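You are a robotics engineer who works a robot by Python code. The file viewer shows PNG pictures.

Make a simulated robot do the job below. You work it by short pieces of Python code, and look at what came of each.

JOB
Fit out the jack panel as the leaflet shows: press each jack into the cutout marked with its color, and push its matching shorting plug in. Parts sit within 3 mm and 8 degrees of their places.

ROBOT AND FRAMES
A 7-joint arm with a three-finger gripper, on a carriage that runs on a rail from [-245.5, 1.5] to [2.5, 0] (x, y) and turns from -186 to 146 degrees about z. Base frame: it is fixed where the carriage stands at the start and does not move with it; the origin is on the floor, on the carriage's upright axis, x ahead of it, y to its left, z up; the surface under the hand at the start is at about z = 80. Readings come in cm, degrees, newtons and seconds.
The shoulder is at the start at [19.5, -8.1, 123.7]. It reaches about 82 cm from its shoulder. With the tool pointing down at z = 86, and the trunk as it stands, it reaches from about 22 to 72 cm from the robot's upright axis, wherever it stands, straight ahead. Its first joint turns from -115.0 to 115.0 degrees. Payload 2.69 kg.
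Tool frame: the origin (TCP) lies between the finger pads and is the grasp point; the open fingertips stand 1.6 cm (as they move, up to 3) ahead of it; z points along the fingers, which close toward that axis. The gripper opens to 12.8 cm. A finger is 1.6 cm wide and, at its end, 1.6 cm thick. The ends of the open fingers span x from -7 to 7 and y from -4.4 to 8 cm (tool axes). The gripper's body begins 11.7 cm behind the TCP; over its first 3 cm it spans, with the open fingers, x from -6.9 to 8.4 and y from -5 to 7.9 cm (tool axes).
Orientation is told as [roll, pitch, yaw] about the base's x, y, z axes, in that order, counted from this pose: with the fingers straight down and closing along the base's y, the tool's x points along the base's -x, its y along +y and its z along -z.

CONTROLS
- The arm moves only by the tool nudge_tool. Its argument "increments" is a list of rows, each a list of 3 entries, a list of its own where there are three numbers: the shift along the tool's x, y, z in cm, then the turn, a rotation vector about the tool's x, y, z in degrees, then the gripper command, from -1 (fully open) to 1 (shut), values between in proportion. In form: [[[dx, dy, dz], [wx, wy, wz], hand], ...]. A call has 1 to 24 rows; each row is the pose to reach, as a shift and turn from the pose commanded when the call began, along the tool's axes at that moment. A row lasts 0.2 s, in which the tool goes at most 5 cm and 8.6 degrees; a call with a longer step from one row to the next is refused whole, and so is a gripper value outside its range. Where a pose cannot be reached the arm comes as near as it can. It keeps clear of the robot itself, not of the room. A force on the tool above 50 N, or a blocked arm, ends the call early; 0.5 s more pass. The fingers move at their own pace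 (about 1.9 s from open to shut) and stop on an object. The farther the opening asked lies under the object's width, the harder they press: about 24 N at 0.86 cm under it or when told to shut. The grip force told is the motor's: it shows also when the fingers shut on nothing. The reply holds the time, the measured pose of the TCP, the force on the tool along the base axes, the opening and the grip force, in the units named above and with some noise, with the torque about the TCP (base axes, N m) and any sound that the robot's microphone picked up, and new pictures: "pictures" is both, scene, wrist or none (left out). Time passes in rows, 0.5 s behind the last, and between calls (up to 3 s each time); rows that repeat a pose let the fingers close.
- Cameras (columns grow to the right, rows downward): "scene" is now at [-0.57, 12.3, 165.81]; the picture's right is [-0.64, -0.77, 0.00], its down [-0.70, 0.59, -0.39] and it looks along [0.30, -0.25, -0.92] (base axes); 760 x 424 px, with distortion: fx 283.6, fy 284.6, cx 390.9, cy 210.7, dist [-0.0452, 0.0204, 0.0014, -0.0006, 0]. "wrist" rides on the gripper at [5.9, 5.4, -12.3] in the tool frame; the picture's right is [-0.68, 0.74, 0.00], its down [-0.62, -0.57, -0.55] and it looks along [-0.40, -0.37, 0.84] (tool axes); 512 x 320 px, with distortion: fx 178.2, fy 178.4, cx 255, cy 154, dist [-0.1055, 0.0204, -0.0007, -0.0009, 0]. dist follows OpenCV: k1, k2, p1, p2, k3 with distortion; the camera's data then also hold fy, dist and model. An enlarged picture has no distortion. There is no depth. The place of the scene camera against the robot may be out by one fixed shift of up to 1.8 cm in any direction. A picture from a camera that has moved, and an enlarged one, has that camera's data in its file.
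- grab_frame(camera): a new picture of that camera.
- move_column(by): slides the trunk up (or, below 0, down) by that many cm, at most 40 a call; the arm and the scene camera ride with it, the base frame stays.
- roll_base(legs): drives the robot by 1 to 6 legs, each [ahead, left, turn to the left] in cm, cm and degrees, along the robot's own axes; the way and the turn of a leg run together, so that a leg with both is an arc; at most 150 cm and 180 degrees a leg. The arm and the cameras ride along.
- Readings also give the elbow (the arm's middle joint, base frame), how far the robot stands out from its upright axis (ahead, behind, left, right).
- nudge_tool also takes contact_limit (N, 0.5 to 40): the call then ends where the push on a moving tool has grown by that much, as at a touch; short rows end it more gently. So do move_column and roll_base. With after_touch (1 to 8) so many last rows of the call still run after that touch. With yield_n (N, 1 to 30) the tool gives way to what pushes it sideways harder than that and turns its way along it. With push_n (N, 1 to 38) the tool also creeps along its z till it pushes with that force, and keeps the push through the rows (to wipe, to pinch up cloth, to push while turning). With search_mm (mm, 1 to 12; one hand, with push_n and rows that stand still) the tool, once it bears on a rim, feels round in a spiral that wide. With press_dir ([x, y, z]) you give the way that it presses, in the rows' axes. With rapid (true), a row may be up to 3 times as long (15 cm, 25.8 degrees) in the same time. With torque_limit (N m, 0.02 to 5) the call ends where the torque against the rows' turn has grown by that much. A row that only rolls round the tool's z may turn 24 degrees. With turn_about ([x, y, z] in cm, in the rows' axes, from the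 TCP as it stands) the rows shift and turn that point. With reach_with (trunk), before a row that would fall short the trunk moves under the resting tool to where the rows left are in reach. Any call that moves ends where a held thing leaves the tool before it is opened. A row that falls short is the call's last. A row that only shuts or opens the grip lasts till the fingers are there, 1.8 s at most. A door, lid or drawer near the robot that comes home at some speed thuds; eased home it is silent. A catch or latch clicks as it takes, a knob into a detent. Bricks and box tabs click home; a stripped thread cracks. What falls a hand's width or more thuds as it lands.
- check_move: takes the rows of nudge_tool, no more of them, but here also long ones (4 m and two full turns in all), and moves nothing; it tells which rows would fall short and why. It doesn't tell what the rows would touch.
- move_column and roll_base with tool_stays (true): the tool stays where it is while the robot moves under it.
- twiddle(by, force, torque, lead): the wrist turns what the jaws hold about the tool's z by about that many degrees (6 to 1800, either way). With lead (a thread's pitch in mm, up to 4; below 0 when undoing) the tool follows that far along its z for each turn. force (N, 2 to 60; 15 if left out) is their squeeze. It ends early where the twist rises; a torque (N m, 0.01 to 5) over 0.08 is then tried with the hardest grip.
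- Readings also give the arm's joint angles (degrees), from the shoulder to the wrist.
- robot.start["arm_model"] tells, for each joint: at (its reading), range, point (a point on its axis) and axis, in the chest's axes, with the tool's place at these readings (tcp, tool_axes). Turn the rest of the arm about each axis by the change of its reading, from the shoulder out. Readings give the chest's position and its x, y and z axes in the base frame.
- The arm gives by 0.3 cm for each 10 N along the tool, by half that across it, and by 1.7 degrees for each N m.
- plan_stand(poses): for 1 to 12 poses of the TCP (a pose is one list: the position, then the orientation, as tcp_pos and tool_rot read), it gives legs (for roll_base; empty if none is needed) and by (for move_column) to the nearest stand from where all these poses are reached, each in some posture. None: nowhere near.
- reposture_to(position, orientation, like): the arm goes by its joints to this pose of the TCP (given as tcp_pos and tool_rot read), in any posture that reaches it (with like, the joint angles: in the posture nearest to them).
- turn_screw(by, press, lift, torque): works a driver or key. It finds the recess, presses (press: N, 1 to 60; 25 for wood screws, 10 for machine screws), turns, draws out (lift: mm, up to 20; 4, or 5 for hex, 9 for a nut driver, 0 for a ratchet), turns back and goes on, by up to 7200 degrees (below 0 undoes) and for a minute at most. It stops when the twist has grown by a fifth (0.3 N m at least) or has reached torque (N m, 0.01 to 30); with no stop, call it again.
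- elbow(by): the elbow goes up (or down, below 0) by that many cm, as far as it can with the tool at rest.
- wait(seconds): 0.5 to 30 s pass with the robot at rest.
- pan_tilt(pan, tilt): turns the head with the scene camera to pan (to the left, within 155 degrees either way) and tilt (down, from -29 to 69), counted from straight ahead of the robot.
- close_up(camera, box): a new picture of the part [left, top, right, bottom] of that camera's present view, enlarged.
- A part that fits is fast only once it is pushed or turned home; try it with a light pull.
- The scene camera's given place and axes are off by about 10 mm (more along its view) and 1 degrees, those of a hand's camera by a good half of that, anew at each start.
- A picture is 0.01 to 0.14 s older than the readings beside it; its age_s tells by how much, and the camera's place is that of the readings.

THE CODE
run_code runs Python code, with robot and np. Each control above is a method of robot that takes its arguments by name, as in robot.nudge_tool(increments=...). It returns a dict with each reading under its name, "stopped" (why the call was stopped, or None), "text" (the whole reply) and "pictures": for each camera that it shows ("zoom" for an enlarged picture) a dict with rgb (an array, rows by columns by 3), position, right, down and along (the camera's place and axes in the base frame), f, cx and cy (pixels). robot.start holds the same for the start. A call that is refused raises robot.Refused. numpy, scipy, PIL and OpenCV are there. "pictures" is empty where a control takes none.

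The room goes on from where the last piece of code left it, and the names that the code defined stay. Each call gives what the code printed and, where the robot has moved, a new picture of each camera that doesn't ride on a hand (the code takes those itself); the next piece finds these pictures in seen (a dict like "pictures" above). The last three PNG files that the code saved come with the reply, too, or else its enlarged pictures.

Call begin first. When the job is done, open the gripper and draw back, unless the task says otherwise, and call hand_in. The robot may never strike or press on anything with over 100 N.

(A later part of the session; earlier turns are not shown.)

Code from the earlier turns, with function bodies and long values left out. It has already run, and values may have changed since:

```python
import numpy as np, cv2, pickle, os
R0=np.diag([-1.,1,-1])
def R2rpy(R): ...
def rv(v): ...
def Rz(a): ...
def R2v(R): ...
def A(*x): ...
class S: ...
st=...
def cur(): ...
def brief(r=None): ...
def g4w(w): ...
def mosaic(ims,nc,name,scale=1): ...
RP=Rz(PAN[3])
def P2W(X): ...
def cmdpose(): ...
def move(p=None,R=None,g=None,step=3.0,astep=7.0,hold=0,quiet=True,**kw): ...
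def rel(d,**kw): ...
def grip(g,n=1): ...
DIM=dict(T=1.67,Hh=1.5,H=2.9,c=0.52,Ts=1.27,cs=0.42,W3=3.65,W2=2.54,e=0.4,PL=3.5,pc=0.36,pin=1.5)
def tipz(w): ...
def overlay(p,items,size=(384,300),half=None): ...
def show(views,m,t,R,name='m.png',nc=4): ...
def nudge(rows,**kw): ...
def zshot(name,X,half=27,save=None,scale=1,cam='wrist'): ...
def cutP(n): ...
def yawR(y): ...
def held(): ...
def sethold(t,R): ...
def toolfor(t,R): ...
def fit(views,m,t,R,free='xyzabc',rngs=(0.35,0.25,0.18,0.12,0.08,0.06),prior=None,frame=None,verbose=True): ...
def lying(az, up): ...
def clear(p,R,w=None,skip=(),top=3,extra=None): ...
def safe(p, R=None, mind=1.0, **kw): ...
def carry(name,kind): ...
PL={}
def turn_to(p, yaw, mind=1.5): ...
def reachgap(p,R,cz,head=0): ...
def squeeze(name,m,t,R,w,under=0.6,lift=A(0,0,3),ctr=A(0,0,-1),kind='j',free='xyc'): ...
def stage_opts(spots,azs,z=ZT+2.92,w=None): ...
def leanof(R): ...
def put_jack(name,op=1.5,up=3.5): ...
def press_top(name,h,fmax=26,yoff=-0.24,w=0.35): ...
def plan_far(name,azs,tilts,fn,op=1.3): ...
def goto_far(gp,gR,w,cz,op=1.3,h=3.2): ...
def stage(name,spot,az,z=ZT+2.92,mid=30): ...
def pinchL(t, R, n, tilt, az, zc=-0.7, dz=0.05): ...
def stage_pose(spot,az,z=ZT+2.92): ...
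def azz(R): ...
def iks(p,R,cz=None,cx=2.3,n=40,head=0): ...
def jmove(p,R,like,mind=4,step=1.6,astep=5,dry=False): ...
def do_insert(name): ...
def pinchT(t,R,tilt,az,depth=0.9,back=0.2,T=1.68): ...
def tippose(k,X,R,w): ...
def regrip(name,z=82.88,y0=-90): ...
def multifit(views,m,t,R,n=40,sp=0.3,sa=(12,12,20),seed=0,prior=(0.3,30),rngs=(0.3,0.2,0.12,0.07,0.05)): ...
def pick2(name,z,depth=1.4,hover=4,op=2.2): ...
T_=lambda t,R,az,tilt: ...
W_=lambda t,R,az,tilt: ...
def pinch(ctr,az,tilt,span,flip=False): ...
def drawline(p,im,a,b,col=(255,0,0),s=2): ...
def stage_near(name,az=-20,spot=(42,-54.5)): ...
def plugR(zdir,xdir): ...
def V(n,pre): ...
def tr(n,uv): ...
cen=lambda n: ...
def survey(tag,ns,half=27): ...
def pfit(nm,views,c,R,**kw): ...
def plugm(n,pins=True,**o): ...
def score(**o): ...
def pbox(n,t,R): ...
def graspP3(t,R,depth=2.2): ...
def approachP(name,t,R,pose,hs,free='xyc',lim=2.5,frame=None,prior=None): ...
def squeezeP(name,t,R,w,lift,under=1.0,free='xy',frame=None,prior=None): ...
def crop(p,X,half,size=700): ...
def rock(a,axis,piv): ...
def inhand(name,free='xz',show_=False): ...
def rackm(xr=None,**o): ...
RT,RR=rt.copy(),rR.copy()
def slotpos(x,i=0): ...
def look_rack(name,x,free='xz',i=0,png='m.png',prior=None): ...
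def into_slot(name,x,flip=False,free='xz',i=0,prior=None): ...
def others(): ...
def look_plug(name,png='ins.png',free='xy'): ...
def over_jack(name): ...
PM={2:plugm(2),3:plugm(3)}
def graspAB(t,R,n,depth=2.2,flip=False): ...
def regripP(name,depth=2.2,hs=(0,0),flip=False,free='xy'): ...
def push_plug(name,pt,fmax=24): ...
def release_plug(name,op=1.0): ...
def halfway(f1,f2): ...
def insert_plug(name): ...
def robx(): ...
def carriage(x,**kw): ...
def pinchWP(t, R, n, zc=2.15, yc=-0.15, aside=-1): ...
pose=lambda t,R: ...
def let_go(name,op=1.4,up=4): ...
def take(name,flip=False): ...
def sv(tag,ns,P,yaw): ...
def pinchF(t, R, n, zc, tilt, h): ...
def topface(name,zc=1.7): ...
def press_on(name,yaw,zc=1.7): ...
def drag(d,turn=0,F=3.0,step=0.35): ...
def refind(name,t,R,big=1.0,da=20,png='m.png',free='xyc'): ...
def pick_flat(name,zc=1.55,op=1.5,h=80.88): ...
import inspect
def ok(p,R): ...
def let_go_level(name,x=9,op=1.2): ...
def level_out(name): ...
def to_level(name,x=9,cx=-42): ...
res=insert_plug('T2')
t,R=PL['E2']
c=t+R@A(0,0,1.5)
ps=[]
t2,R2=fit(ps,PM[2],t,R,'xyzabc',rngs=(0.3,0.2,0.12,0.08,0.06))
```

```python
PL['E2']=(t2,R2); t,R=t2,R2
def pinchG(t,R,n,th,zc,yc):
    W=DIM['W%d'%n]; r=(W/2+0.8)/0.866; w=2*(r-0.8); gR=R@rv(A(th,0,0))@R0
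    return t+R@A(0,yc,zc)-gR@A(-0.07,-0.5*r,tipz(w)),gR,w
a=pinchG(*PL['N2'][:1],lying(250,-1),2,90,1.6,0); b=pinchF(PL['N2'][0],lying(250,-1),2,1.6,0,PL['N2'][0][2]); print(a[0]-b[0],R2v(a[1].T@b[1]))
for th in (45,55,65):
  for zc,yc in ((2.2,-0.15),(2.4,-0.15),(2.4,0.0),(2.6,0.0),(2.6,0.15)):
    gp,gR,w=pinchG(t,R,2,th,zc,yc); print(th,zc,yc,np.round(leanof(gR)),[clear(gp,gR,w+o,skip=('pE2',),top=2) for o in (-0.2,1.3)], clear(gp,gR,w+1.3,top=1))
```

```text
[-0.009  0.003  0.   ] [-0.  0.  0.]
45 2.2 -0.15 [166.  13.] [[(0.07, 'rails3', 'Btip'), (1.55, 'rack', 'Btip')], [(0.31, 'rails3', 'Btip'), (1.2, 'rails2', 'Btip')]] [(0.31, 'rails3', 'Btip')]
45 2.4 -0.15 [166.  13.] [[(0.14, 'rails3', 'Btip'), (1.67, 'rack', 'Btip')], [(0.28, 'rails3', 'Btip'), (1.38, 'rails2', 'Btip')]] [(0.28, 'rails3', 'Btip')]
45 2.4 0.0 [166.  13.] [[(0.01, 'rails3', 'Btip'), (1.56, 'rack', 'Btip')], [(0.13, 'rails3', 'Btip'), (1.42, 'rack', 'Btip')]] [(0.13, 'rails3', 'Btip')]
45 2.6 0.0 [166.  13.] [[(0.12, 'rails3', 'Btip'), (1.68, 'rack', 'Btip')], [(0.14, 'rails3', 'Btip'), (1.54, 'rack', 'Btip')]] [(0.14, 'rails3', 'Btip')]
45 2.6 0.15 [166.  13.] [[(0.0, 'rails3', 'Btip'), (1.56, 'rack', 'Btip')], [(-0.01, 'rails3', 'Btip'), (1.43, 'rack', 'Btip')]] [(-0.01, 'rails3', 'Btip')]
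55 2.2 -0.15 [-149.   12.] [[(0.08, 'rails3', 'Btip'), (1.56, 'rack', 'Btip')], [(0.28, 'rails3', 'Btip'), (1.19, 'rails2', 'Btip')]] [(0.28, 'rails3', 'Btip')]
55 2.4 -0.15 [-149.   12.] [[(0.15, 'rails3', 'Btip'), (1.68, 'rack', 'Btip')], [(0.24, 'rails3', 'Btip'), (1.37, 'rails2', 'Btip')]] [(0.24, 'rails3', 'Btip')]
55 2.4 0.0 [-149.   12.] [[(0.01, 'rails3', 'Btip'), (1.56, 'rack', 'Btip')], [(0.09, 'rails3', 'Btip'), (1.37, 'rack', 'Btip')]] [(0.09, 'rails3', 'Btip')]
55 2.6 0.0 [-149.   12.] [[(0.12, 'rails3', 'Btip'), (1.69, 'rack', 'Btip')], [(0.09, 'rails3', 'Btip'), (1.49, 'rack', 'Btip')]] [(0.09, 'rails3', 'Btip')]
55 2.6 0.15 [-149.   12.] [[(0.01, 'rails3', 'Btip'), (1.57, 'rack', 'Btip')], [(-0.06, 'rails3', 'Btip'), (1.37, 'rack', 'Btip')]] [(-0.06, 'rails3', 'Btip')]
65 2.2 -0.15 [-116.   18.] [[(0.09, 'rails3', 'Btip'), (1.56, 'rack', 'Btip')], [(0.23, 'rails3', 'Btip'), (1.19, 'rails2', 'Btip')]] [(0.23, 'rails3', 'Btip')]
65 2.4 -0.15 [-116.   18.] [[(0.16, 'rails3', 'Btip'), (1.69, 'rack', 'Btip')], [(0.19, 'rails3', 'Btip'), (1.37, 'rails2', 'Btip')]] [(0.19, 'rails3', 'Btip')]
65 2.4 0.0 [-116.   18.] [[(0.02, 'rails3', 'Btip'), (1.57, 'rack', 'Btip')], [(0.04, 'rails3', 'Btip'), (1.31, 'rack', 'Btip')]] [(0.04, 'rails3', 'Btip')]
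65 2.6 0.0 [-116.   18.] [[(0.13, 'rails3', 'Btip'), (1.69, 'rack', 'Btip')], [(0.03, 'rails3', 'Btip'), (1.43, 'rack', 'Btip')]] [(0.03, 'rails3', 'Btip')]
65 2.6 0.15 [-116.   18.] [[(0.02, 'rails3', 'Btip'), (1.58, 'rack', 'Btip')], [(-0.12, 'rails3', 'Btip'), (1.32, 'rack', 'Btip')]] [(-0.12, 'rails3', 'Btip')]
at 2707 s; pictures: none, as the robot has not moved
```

```python
for th in (55,):
  for zc,yc in ((1.1,-0.15),(1.3,-0.15),(1.3,0.0),(1.5,-0.15),(1.5,0.0),(1.7,-0.15),(1.9,-0.2)):
    gp,gR,w=pinchG(t,R,2,th,zc,yc); print(th,zc,yc,[clear(gp,gR,w+o,skip=('pE2',),top=2) for o in (-0.2,1.3)])
    gp,gR,w=pinchG(slotpos(9),RR@Rz(180),2,th,zc,yc); print('    slot',gp,R2rpy(gR),clear(gp,gR,w+1.2,skip=('pE2',),top=2))
```

```text
55 1.1 -0.15 [[(0.05, 'rails3', 'Atip'), (0.82, 'rails2', 'Btip')], [(0.29, 'rails2', 'Btip'), (0.3, 'rails3', 'Ctip')]]
    slot [  9.08  -34.82   85.539] [ 55.      0.    179.539] [(0.04, 'rails0', 'Btip'), (1.6, 'rack', 'Btip')]
55 1.3 -0.15 [[(0.23, 'rails3', 'Atip'), (0.98, 'rails2', 'Btip')], [(0.37, 'rails3', 'Ctip'), (0.45, 'rails2', 'Btip')]]
    slot [  9.08  -34.82   85.739] [ 55.      0.    179.539] [(0.24, 'rails0', 'Btip'), (1.8, 'rack', 'Btip')]
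55 1.3 0.0 [[(0.14, 'rails3', 'Ctip'), (0.89, 'rack', 'Btip')], [(0.23, 'rails3', 'Ctip'), (0.53, 'rails2', 'Btip')]]
    slot [  9.079 -34.97   85.739] [ 55.      0.    179.539] [(0.24, 'rails0', 'Btip'), (1.8, 'rack', 'Btip')]
55 1.5 -0.15 [[(0.17, 'rails3', 'Btip'), (1.13, 'rack', 'Btip')], [(0.46, 'rails3', 'Ctip'), (0.6, 'rails2', 'Btip')]]
    slot [  9.08  -34.82   85.939] [ 55.      0.    179.539] [(0.44, 'rails0', 'Btip'), (2.0, 'rack', 'Btip')]
55 1.5 0.0 [[(0.04, 'rails3', 'Btip'), (1.01, 'rack', 'Btip')], [(0.33, 'rails3', 'Ctip'), (0.69, 'rails2', 'Btip')]]
    slot [  9.079 -34.97   85.939] [ 55.      0.    179.539] [(0.44, 'rails0', 'Btip'), (2.0, 'rack', 'Btip')]
55 1.7 -0.15 [[(0.09, 'rails3', 'Btip'), (1.25, 'rack', 'Btip')], [(0.49, 'rails3', 'Btip'), (0.77, 'rails2', 'Btip')]]
    slot [  9.08  -34.82   86.139] [ 55.      0.    179.539] [(0.64, 'rails0', 'Btip'), (2.2, 'rack', 'Btip')]
55 1.9 -0.2 [[(0.11, 'rails3', 'Btip'), (1.41, 'rack', 'Btip')], [(0.43, 'rails3', 'Btip'), (0.91, 'rails2', 'Btip')]]
    slot [  9.081 -34.77   86.339] [ 55.      0.    179.539] [(0.84, 'rails0', 'Btip'), (2.4, 'rack', 'Btip')]
at 2707 s; pictures: none, as the robot has not moved
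```

```python
t,R=PL['E2']; poseE=lambda t,R: pinchG(t,R,2,55,2.2,-0.25); gp,gR,w=poseE(t,R); print(R2rpy(gR),clear(gp,gR,w-0.2,skip=('pE2',),top=2))
st.skip=('pE2',); st.lock=False; grip(g4w(w+1.4)); turn_to(gp+A(0,0,8),R2rpy(gR)[2]); safe(gp-gR[:,2]*4,gR,mind=0.5)
t,R=approachP('E2',t,R,poseE,(2.5,1.0,0.3,0),free='xyc'); brief()
```

```text
[   3.797  -11.835 -166.547] [(0.18, 'rails3', 'Btip'), (1.63, 'rack', 'Btip')]
fit [  5.308 -48.484  81.954] rot [47.657 21.288 -5.288] yaw -168.1 inl (135, 168)
fit [  5.293 -48.498  81.954] rot [47.763 21.051 -5.288] yaw -168.4 inl (131, 169)
fit [  5.321 -48.486  81.954] rot [47.731 21.123 -5.288] yaw -168.3 inl (108, 165)
fit [  5.304 -48.465  81.954] rot [47.564 21.496 -5.288] yaw -167.9 inl (126, 167)
t 2715.2 p [6.51, -50.84, 85.66] rot [3.9, -11.9, -168.5] F [0.1, -1.1, -0.1] T [0.0, -0.01, -0.04] w 4.5 gf 0.1 q [26.1, 48.1, 56.9, 85.9, -31.9, 41.8, 100.3] STOP: None
   >> joints allow a turn about the tool's z of: [90.0, -290.0]
at 2715 s; pictures: scene, m.png
```

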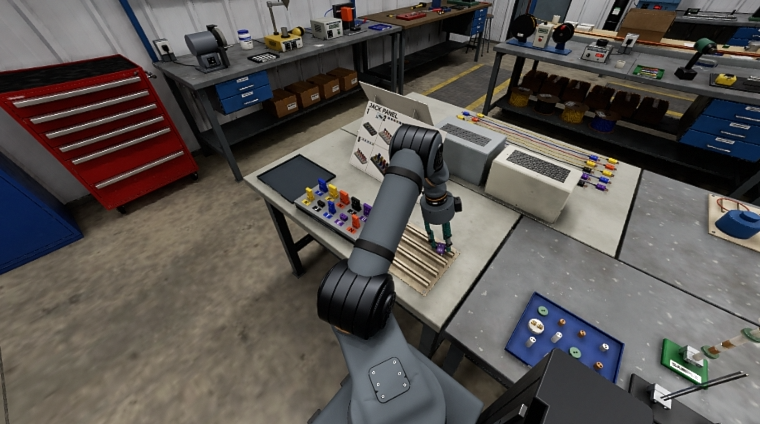

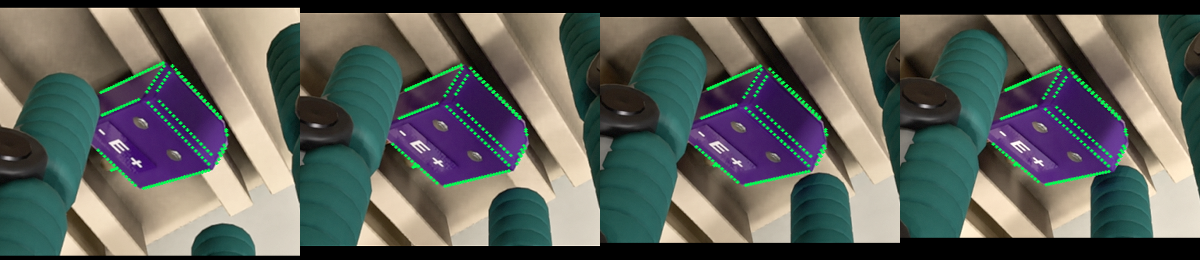

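```python
gp,gR,w=poseE(t,R); move(gp,gR,step=0.2)
f1,f2=squeezeP('E2',t,R,w,A(0.25,-0.7,3),under=1.0,free='xyz',frame=R,prior=(0.15,3)); brief()
```

```text
grip 3.07 expected 3.18 20.5 [0.8, 2.63, 1.44]
fit [  5.661 -49.16   84.88 ] rot [47.564 21.496 -5.288] yaw -167.9 inl (40, 126)
fit [  5.632 -49.153  84.906] rot [48.307 22.944 -5.546] yaw -166.7 inl (44, 127)
free fit: turn [-1.042 -1.053  0.475] shift [-0.088  0.027 -0.016]
hold [ 0.049 -2.839  3.693]
t 2725.1 p [6.9, -51.56, 88.71] rot [3.7, -11.6, -167.8] F [0.0, 0.4, 0.5] T [-0.02, -0.04, -0.02] w 3.07 gf 20.2 q [27.9, 46.0, 53.2, 85.0, -30.9, 47.1, 95.7] STOP: None
   >> joints allow a turn about the tool's z of: [90.0, -280.0]
at 2726 s; pictures: scene, g.png
```

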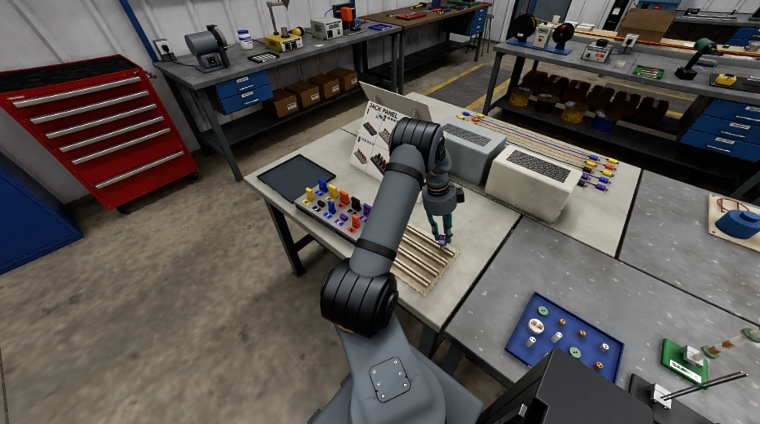

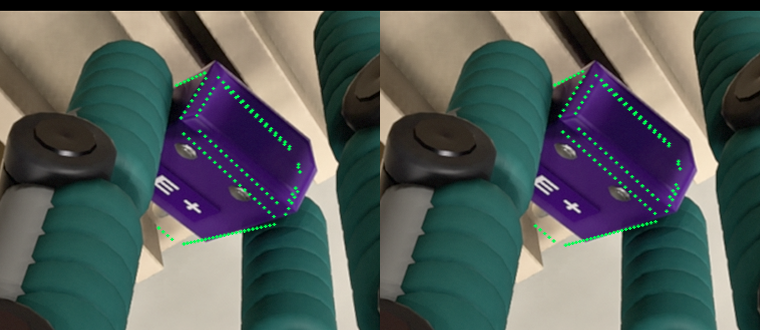

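```python
t,R=held(); p=zshot('h',t+R@A(0,0,1.3),27)
out=multifit([p],PM[2],t,R,n=60,sp=0.25,sa=(12,12,10),prior=(0.25,20)); print(out)
t2,R2=out[:2] if not isinstance(out,list) else out[0][-2:]
print('turn',R2v(R.T@R2),'shift of pinch point',R.T@(t2+R2@A(0,0,2.2)-t-R@A(0,0,2.2)))
mosaic([overlay(p,[],size=(500,440),half=3.0),overlay(p,[(PM[2],t2,R2)],size=(500,440),half=3.0)],2,'g.png')
```

```text
0.76 (100, 131) [  5.352 -49.538  84.972] [-1.476  3.243  5.025]
0.76 (99, 131) [  5.374 -49.541  84.996] [-1.376  2.962  5.171]
0.75 (102, 136) [  5.428 -49.567  85.068] [-1.581  3.068  5.415]
(array([  5.352, -49.538,  84.972]), array([[-0.922, -0.01 ,  0.386],
       [-0.282, -0.667, -0.69 ],
       [ 0.265, -0.745,  0.612]]))
turn [ 1.777 -5.892  0.271] shift of pinch point [0.167 0.114 0.232]
Traceback (most recent call last):
  File "code181", line 5, in <module>
    mosaic([overlay(p,[],size=(500,440),half=3.0),overlay(p,[(PM[2],t2,R2)],size=(500,440),half=3.0)],2,'g.png')
            ~~~~~~~^^^^^^^^^^^^^^^^^^^^^^^^^^^^^^
IndexError: list index out of range
at 2728 s; pictures: 2908_zoom.png
```

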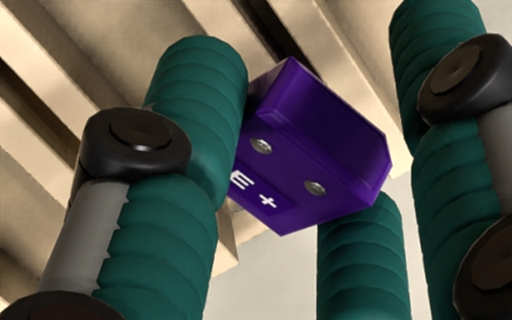

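```python
sethold(t2,R2); carry('E2','p'); st.lock=False
safe(A(*cmdpose()[0][:2],97),mind=0.3); turn_to(A(8+robx()+42,-41,101),-20); carriage(-42)
gp,gR=toolfor(slotpos(9)+A(0,0,2.3),RR@Rz(180)); print(R2rpy(gR),leanof(gR),clear(gp-A(0,0,2.3),gR,st.r['grip_width']+1.2,skip=st.skip,top=3))
safe(A(11,-36,103),yawR(-20))
jmove(gp+A(0,2,10),gR,[15,0,60,100,-100,90,-130],dry=True)
t,R=held(); p=zshot('h',t+R@A(0,0,1.3),27); t3,R3=fit([p],PM[2],t,R,'xyzabc',rngs=(0.2,0.12,0.08,0.05),prior=(0.1,4),frame=R); print(R2v(R.T@R3),R.T@(t3-t)); show([p],PM[2],t3,R3,'g.png')
```

```text
carriage [-42.17, 0.62, 0.1] [-42.04, 0.34, 116.71]
[ 53.203   5.887 179.174] (np.float64(-86.43848667709386), np.float64(53.428757873732096)) [(0.72, 'rails0', 'Ctip'), (2.28, 'rack', 'Ctip'), (2.98, 'table', 'Ctip')]
jmove to [  19.   -8.   38.  129. -110.   60. -116.] 39 rows, clearance (10.8, 'rails0', 'held')
fit [ 10.379 -38.437  99.236] rot [-52.343  11.441  -1.412] yaw -15.3 inl (85, 128)
[ 0.005  0.249 -0.021] [-0.105  0.073 -0.019]
at 2752 s; pictures: scene, g.png
```

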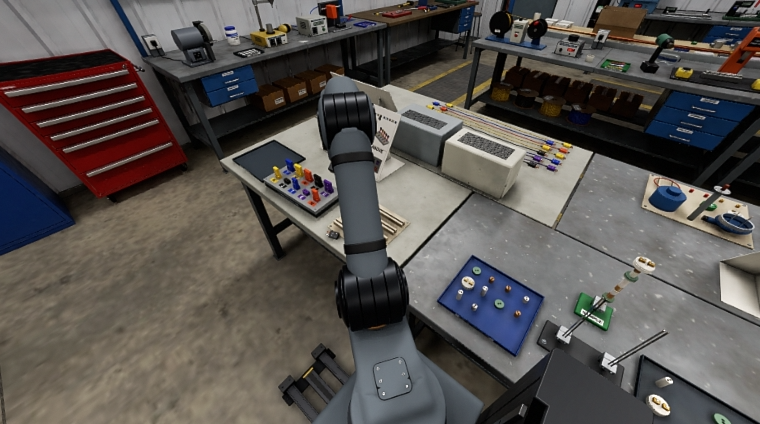

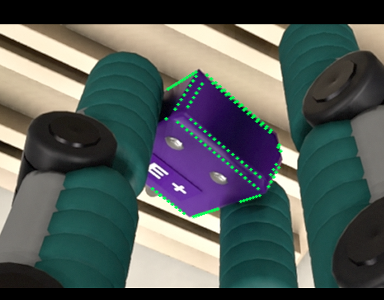

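```python
halfway(held(),(t3,R3)); gp,gR=toolfor(slotpos(9)+A(0,0,2.3),RR@Rz(180))
jmove(gp+A(0,2,10),gR,[19,-8,38,129,-110,60,-116]); safe(gp,gR,mind=0.3); move(hold=1); brief(); st.lock=True
t,R=held(); p=zshot('j',t+R@A(0,0,0.8),27); t3,R3=fit([p],PM[2],t,R,'xyzabc',rngs=(0.2,0.12,0.08,0.05),prior=(0.1,4),frame=R); print(R2v(R.T@R3),R.T@(t3-t))
halfway(held(),(t3,R3)); c,R_=look_rack('E2',9,free='xz')
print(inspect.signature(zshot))
```

```text
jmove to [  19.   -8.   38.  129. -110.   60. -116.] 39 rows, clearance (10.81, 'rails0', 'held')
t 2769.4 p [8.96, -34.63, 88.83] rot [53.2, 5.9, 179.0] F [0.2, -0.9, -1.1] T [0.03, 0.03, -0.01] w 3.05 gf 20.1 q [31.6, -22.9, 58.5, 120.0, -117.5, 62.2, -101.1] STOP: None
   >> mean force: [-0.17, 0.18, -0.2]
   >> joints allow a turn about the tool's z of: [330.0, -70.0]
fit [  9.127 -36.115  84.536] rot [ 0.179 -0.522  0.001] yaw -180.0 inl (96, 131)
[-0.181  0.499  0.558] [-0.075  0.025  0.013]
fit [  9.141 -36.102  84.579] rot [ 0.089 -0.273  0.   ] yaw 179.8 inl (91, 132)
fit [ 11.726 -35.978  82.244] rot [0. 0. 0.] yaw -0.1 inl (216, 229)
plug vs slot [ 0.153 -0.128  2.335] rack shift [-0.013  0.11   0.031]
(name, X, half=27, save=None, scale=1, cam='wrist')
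at 2772 s; pictures: scene, m.png
```

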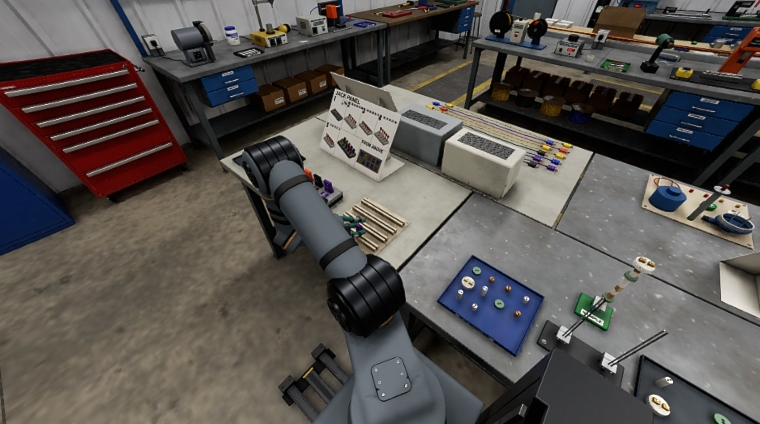

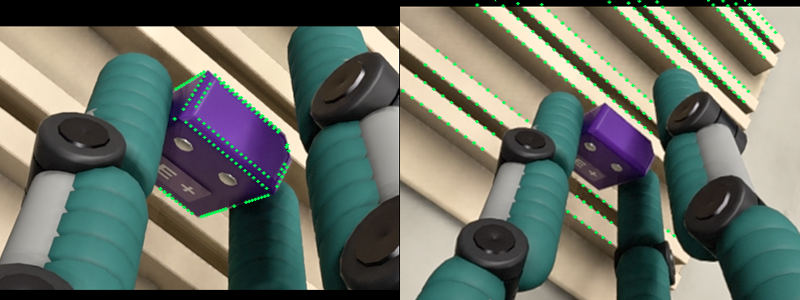

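```python
print(st.r.get('elbow'))
h=into_slot('E2',9,flip=True,free='xy')
t,R=held(); p=zshot('j',t+R@A(0,0,0.8),30); show([p],PM[2],t,R,'g.png')
```

```text
[3.54, -11.61, 128.78]
fit [  9.139 -36.103  84.579] rot [ 0.089 -0.273  0.   ] yaw 179.8 inl (91, 131)
fit [ 11.727 -35.978  82.245] rot [0. 0. 0.] yaw -0.1 inl (216, 229)
plug vs slot [ 0.151 -0.13   2.334] rack shift [-0.012  0.109  0.032]
fit [  8.987 -35.978  84.095] rot [-0.  0. -0.] yaw 179.9 inl (85, 131)
fit [ 11.741 -35.998  82.194] rot [0. 0. 0.] yaw -0.5 inl (229, 234)
plug vs slot [-0.016 -0.005  1.901] rack shift [ 0.002  0.089 -0.019]
dy 0 height 0.60 [0.6, -0.4, 0.1]
seated at 0.19 [-0.5, 0.6, 0.6]
at 2785 s; pictures: scene, m.png, g.png
```

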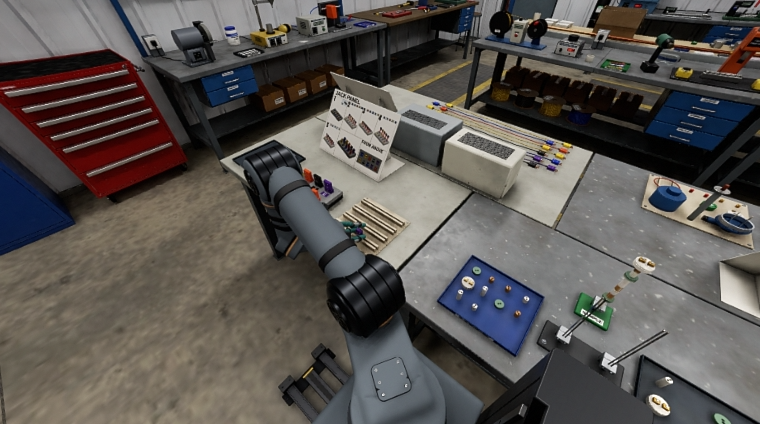

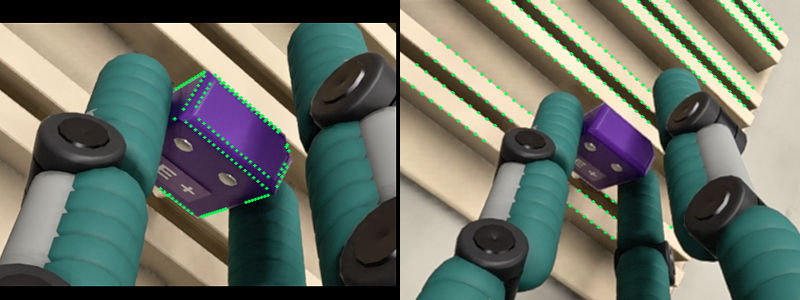

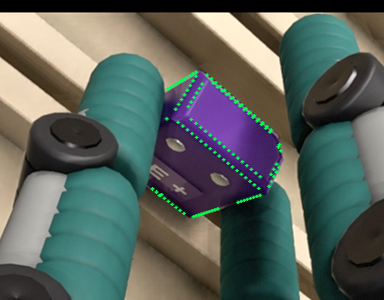

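```python
let_go_level('E2',op=1.4); gp,gR=cmdpose(); safe(gp-gR[:,2]*4,mind=0.15,step=0.4); safe(cmdpose()[0]+A(0,1,8),mind=0.5)
jmove(A(11,-36,103),yawR(-20),[40,0,38,80,-20,70,-36]); t,R=PL['E2']; p=zshot('h',t+A(0,0,1.3),40); t,R=fit([p],PM[2],t,R,'xy'); show([p],PM[2],t,R,'m.png'); PL['E2']=(t,R)
```

```text
fit [  8.935 -36.068  82.23 ] rot [0. 0. 0.] yaw 179.5 inl (127, 178)
jmove to [ 39.  -2.  39.  74. -23.  80. -40.] 39 rows, clearance (8.85, 'pE2', 'Ctip')
fit [  9.036 -36.152  82.23 ] rot [0. 0. 0.] yaw 179.5 inl (117, 187)
at 2802 s; pictures: scene, put.png, m.png
```

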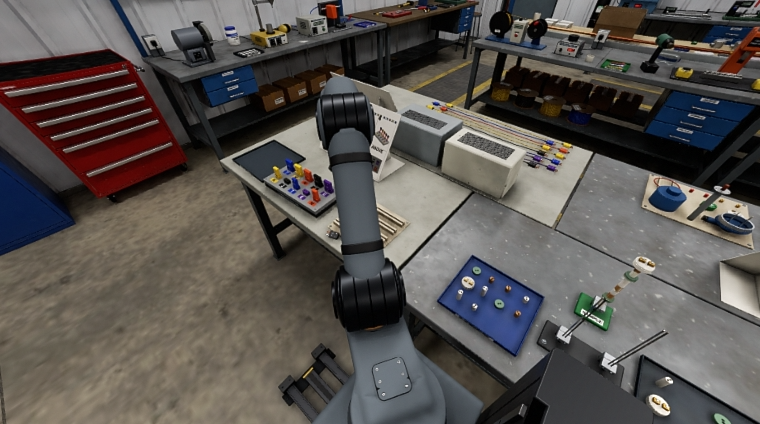

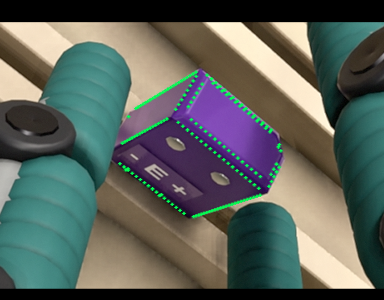

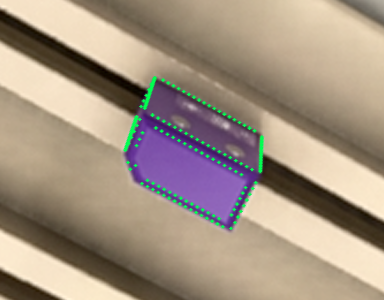

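```python
c=P2W(cutP('E2')+A(0,0,1.5)); gp,gR,w=graspAB(c,RP,2,2.2,False); print([clear(gp,gR,w+o,skip=('pE2','jE2'),top=2) for o in (0,1.0)])
f1,f2=take('E2',flip=False); brief()
```

```text
[[(1.26, 'pT2', 'Ck1'), (2.09, 'jT2', 'Ctip')], [(0.88, 'pT2', 'Ck1'), (1.7, 'jT2', 'Ctip')]]
fit [  8.813 -36.046  82.23 ] rot [0. 0. 0.] yaw 179.5 inl (158, 186)
fit [  8.781 -36.065  82.23 ] rot [0. 0. 0.] yaw 179.5 inl (156, 186)
fit [  8.786 -35.996  82.23 ] rot [0. 0. 0.] yaw 179.5 inl (160, 186)
fit [  8.782 -36.069  82.23 ] rot [0. 0. 0.] yaw 179.5 inl (158, 186)
grip 1.67 expected 1.71 19.9 [0.25, 0.05, 0.23]
fit [  8.794 -36.037  84.83 ] rot [-0.  0.  0.] yaw 179.5 inl (113, 139)
fit [  8.791 -36.045  84.832] rot [-0.128  0.162  0.   ] yaw 179.7 inl (114, 139)
free fit: turn [ 0.129 -0.161  0.186] shift [-0.01  -0.024  0.002]
hold [0.674 0.342 4.059]
t 2817.4 p [8.14, -36.11, 88.94] rot [0.3, 0.3, -150.2] F [0.8, -1.2, -0.3] T [0.02, 0.02, -0.01] w 1.67 gf 20.3 q [12.2, 37.3, 52.8, 83.0, -13.1, 51.2, 87.3] STOP: None
   >> joints allow a turn about the tool's z of: [90.0, -270.0]
at 2817 s; pictures: scene, g.png
```

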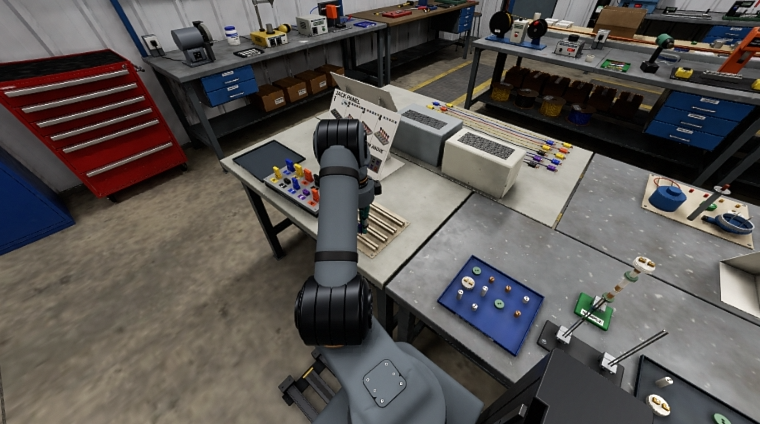

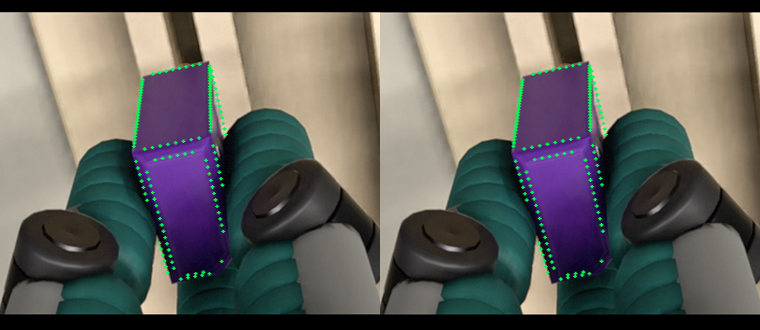

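```python
safe(A(*cmdpose()[0][:2],100),mind=0.3); turn_to(A(11,-38,100),32); carriage(2.5); res=insert_plug('E2'); print(res); brief()
```

```text
carriage [2.41, 0.3, 0.2] [2.23, 0.03, 116.73]
plug in panel frame [-0.009  0.057  4.016] [ 0.037 -0.128  0.008] jack [0.041 0.043 1.5  ] (119, 139) (254, 298) (81, 109) hold [0.663 0.342 4.058]
plug in panel frame [-0.075 -0.096  3.263] [-0.043  0.057  0.07 ] jack [0.033 0.043 1.5  ] (103, 140) (263, 289) (75, 88) hold [0.692 0.37  4.058]
plug in panel frame [-0.007 -0.038  3.27 ] [0.001 0.013 0.039] jack [0.028 0.045 1.5  ] (100, 140) (257, 290) (73, 92) hold [0.695 0.374 4.058]
try (0, 0) first touch 2.82 now 2.62 2.55 [ 1.52 -0.79  4.67]
   SOUND ['heard: snap'] t 2849.1
[(2.18, 3.8), (2.1, 5.0), (2.09, 8.2), (1.95, 9.7), (1.94, 10.1), (1.75, 8.1), (1.62, 8.0), (1.59, 10.1), (1.59, 16.5)] side [-0.06  0.36]
pull test [-0.41 -0.25 -1.21] moved 0.0
E2 plug base over panel 1.67 (103, 186)
True
t 2855.4 p [41.21, -37.18, 93.4] rot [0.1, 0.4, 32.3] F [0.4, 0.2, -0.1] T [-0.02, -0.03, 0.02] w 5.05 gf 0.0 q [46.4, 3.4, 32.9, 114.0, -10.6, 38.6, -91.1] STOP: None
   >> mean force: [0.13, -0.2, -0.24]
   >> joints allow a turn about the tool's z of: [280.0, -90.0]
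at 2855 s; pictures: scene, ins.png, seat.png
```

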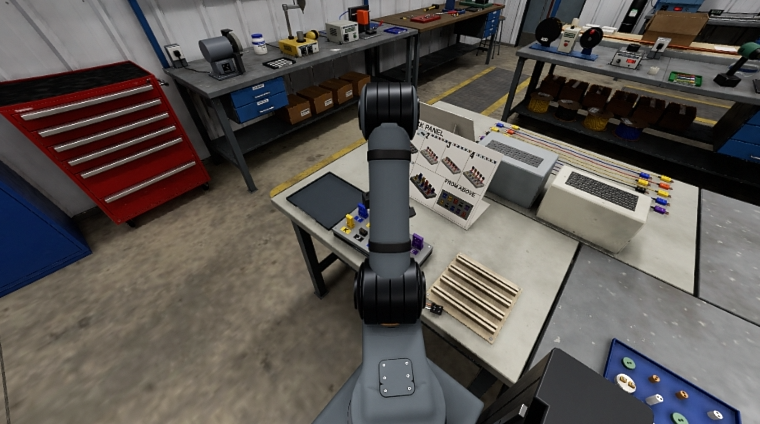

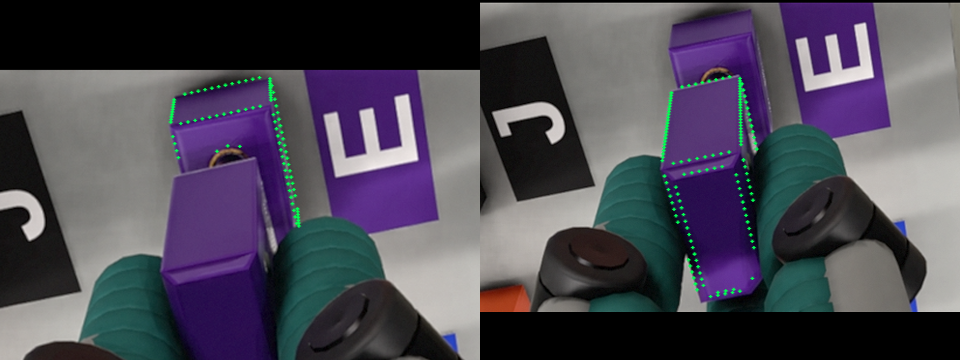

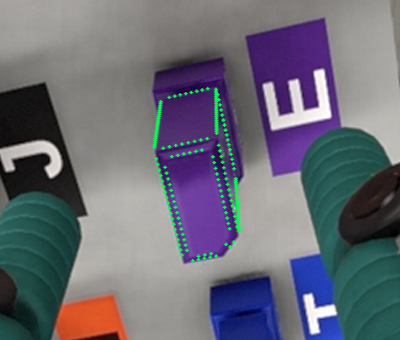

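```python
safe(A(*cmdpose()[0][:2],100),mind=0.3); turn_to(A(42,-38,100),-20); carriage(-20); grip(g4w(7))
t,R=PL['J2']; c=t+R@A(0,0,1.3); ps=[]
for yaw in (-40,50,-130):
    turn_to(A(c[0],c[1]-1,91.5),yaw); move(hold=1); ps.append(zshot('e',c,32))
t2,R2=fit(ps,PM[2],t,R,'xyzabc',rngs=(0.3,0.2,0.12,0.08,0.06)); show(ps,PM[2],t2,R2,'m.png'); print(t2,R2)
mosaic([p['rgb'] for p in ps],3,'raw.png')
```

```text
carriage [-19.86, 0.35, 0.4] [-19.95, 0.1, 116.73]
fit [ 19.246 -30.726  80.978] rot [ 13.616 -90.364  16.319] yaw 108.7 inl (326, 620)
[ 19.246 -30.726  80.978] [[-0.3    0.13  -0.945]
 [ 0.887 -0.327 -0.326]
 [-0.351 -0.936 -0.017]]
at 2877 s; pictures: scene, m.png, raw.png
```

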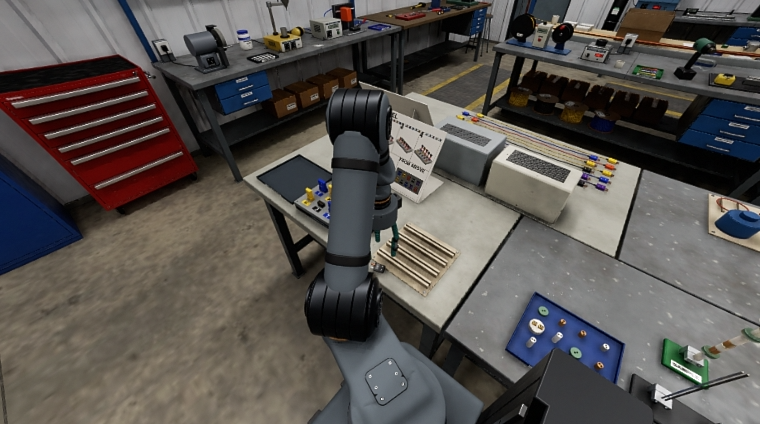

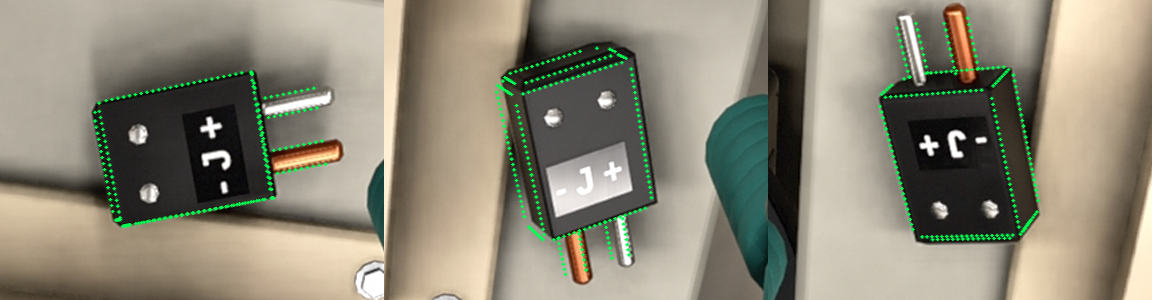

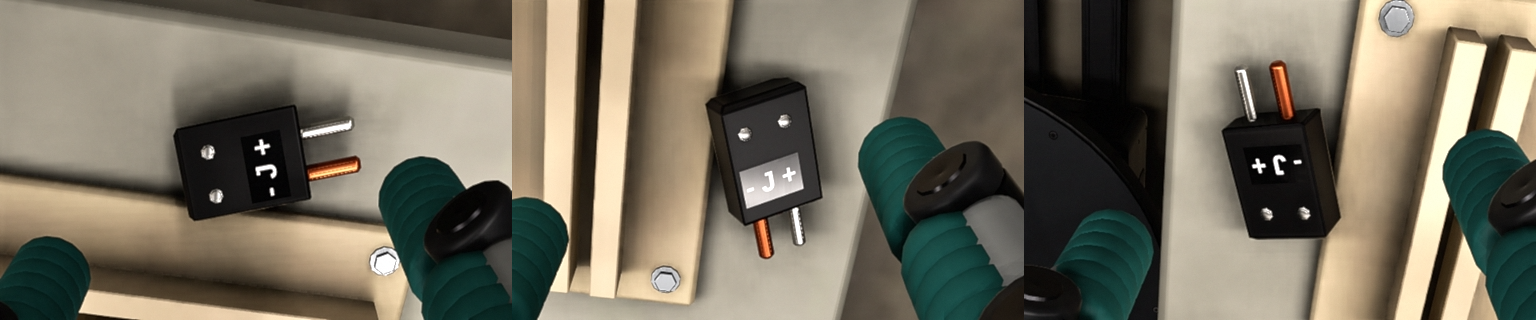

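```python
PL['J2']=(t2,R2); st.skip=('pJ2',); X=topface('J2',1.9); print(X,clear(X+A(0,0,2.2),yawR(19),0.45,skip=('pJ2','table'),top=2))
press_on('J2',19,zc=1.9); p1=zshot('h',cur()[0]-A(0,0,3),40)
r=drag((0.0,0.0),turn=-9,F=3); p2=zshot('h',cur()[0]-A(0,0,3),40); mosaic([p1['rgb'],p2['rgb']],2,'z1.png')
```

```text
[ 17.368 -31.138  81.541] [(0.56, 'rack', 'Btip'), (2.32, 'rails0', 'Btip')]
touch True [17.47, -31.22, 84.73] expected z 84.34
drag [17.31, -31.1, 84.58] [0.48, -0.2, 2.07] None
at 2890 s; pictures: scene, z1.png
```

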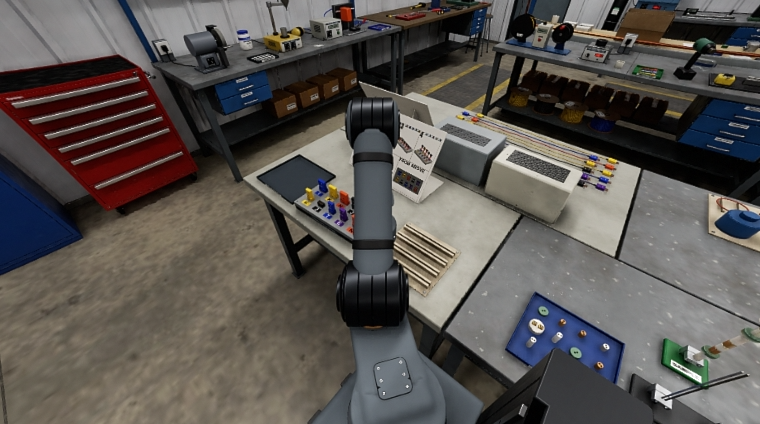

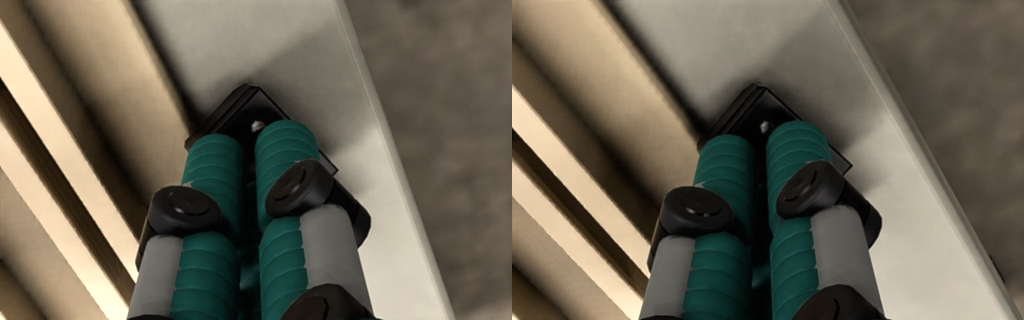

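```python
r=drag((0.2,0.3),turn=-12,F=3.5); p1=zshot('h',cur()[0]-A(0,0,3),40)
r=nudge([[[0,0,0],[0,0,0],float(st.grip)]]*5,push_n=3.5); brief(); p2=zshot('h',cur()[0]-A(0,0,3),40); mosaic([p1['rgb'],p2['rgb']],2,'z1.png')
```

```text
drag [17.6, -30.72, 84.23] [-0.1, 0.06, -0.36] None
t 2893.0 p [17.63, -30.77, 83.97] rot [-0.3, 0.1, -2.2] F [0.0, 0.2, 2.6] T [-0.01, -0.06, 0.01] w 0.31 gf 0.0 q [33.8, 16.7, 44.7, 128.4, -3.6, 8.0, -48.4] STOP: None
   >> mean force: [-0.01, 0.14, 1.94]
   >> joints allow a turn about the tool's z of: [240.0, -130.0]
at 2893 s; pictures: scene, z1.png
```

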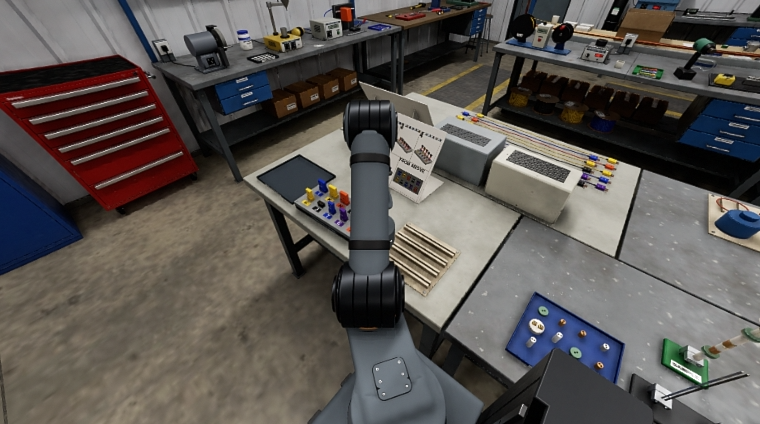

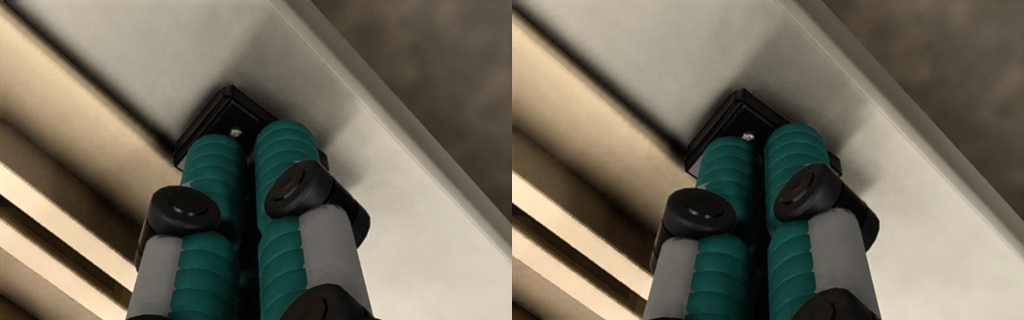

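```python
c=cur()[0].copy(); rel([0,0,3.5],step=0.4); grip(g4w(6)); R=lying(183,-1); t,R=refind('J2',A(c[0],c[1]-0.3,80.62)-R@A(0,0,1.9),R,big=0.9,da=15); print(t,azz(R))
```

```text
fit [ 19.213 -30.953  80.62 ] rot [ 11.134 -89.309  -0.   ] yaw 97.1 inl (125, 200)
[ 19.213 -30.953  80.62 ] -172.89344557552917
at 2896 s; pictures: scene, m.png
```

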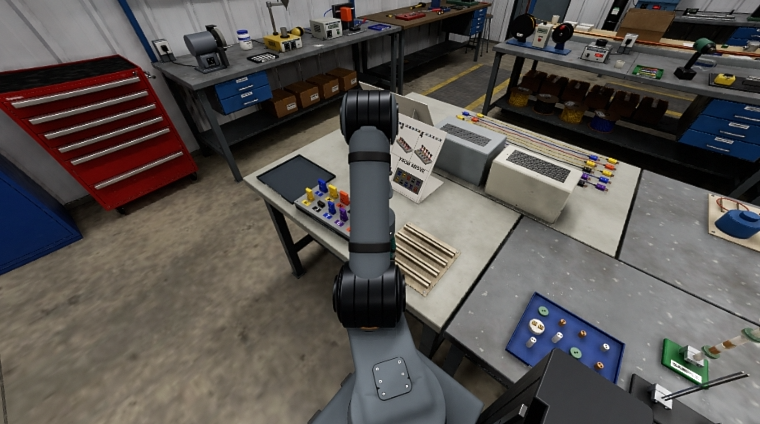

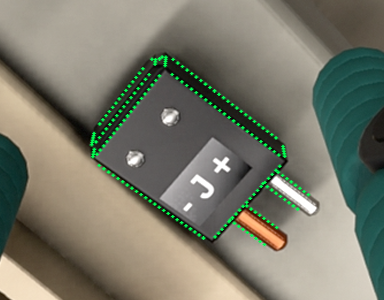

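```python
press_on('J2',7,zc=1.7); rel([0,0,-0.1],step=0.1,hold=2); print(st.r.get('mean force')); ims=[]
for d,tn in (((1.5,0.1),-7),((4.6,0.0),0),((1.6,-0.5),-25)):
    print(clear(cmdpose()[0]+A(*d,0),Rz(tn)@cmdpose()[1],0.45,skip=('pJ2','table'),top=2))
    r=drag(d,turn=tn,F=4,step=0.3); ims.append(zshot('h',cur()[0]-A(0,0,3),50)['rgb'])
    if r['stopped']: break
mosaic(ims,len(ims),'z1.png')
```

```text
touch True [17.44, -31.11, 83.85] expected z 84.06
[-0.09, 0.33, 2.7]
[(0.8, 'rack', 'Btip'), (2.67, 'rails0', 'Btip')]
drag [18.91, -31.09, 83.99] [-1.09, 0.08, 4.06] None
[(0.95, 'rack', 'Btip'), (2.69, 'rails0', 'Btip')]
drag [23.43, -31.01, 83.99] [-1.77, -0.19, 4.04] None
[(1.11, 'rack', 'Btip'), (2.58, 'panel', 'Ck1')]
drag [25.23, -31.57, 84.0] [-1.14, 0.66, 3.82] None
at 2912 s; pictures: scene, z1.png
```

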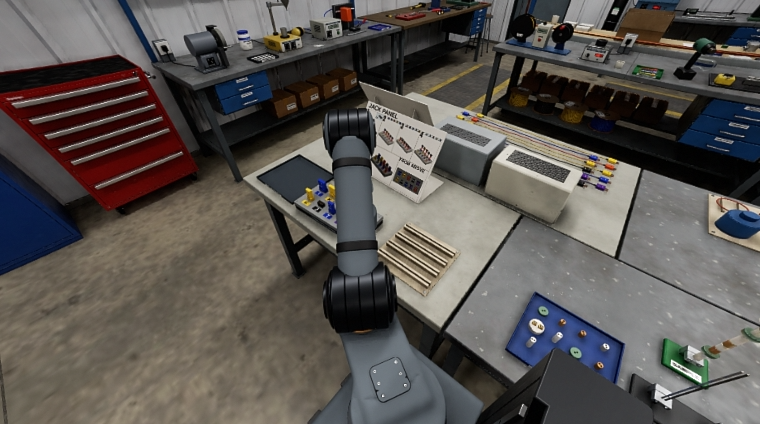

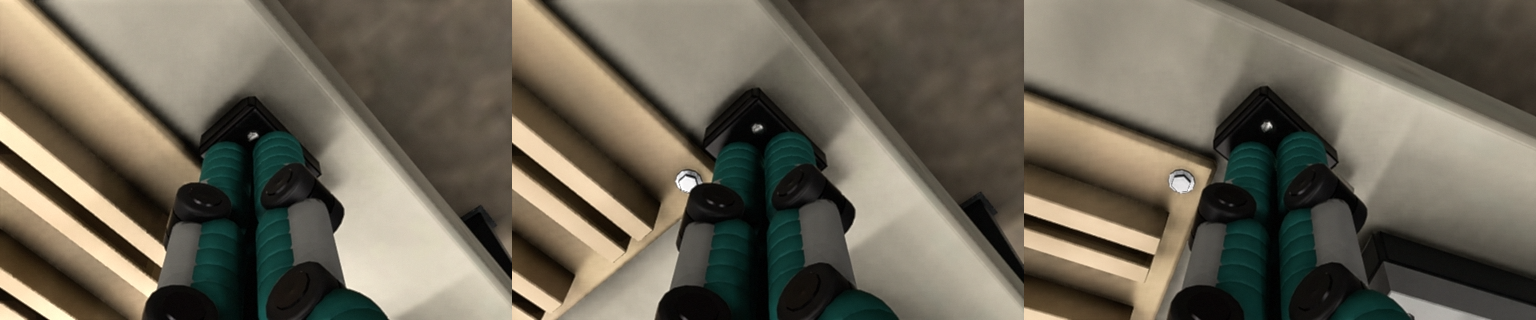

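```python
ims=[]
for d,tn in (((0.9,-1.1),-30),((0.3,-2.0),-35),((0.1,-5.0),0)):
    print(clear(cmdpose()[0]+A(*d,0),Rz(tn)@cmdpose()[1],0.45,skip=('pJ2','table'),top=2))
    r=drag(d,turn=tn,F=4,step=0.3); ims.append(zshot('h',cur()[0]-A(0,0,3),50)['rgb'])
    if r['stopped']: break
mosaic(ims,len(ims),'z1.png')
```

```text
[(1.42, 'panel', 'Ak1'), (1.62, 'rack', 'Btip')]
   SOUND ['stopped in row 7: the held thing left the tool; the commanded pose is now the measured one'] t 2914.2
drag [25.57, -32.05, 84.05] None stopped in row 7: the held thing left the tool; the commanded pose is now the measured one
at 2914 s; pictures: scene, z1.png
```

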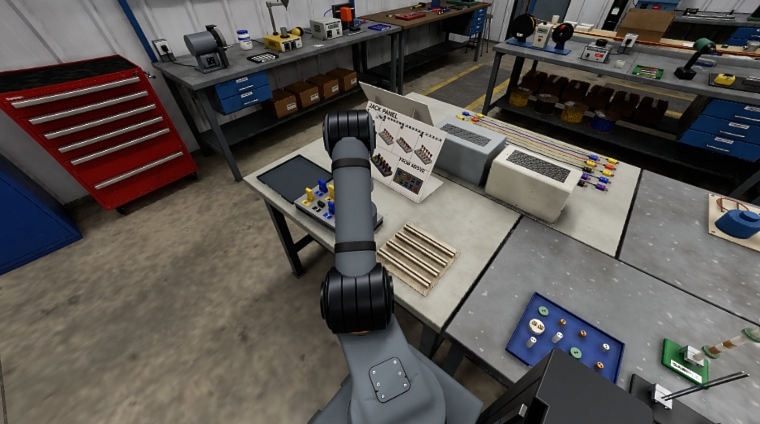

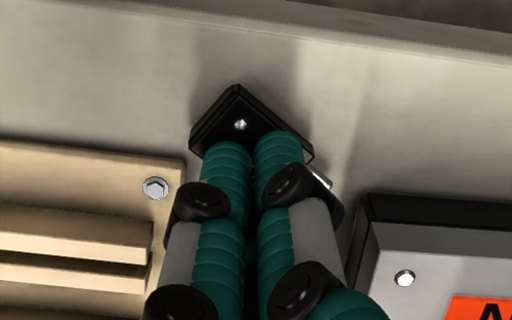

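```python
c=cur()[0].copy(); yw=R2rpy(cur()[1])[2]; print(yw); rel([0,0,8],step=0.5); grip(g4w(5)); carriage(-5,tool_stays=True); move(hold=1)
R=lying(180+yw+8,-1); t,R=refind('J2',A(c[0],c[1],80.62)-R@A(0,0,1.3),R,big=1.0,da=25); print(t,azz(R),topface('J2'))
```

```text
-39.899999999999984
carriage [-5.16, 0.01, 0.4] [-5.1, 0.02, 116.67]
fit [ 26.839 -32.492  80.62 ] rot [-49.93 -74.88  -0.  ] yaw 56.3 inl (131, 202)
[ 26.839 -32.492  80.62 ] 146.30481945690426 [ 25.425 -31.549  81.255]
at 2923 s; pictures: scene, m.png
```

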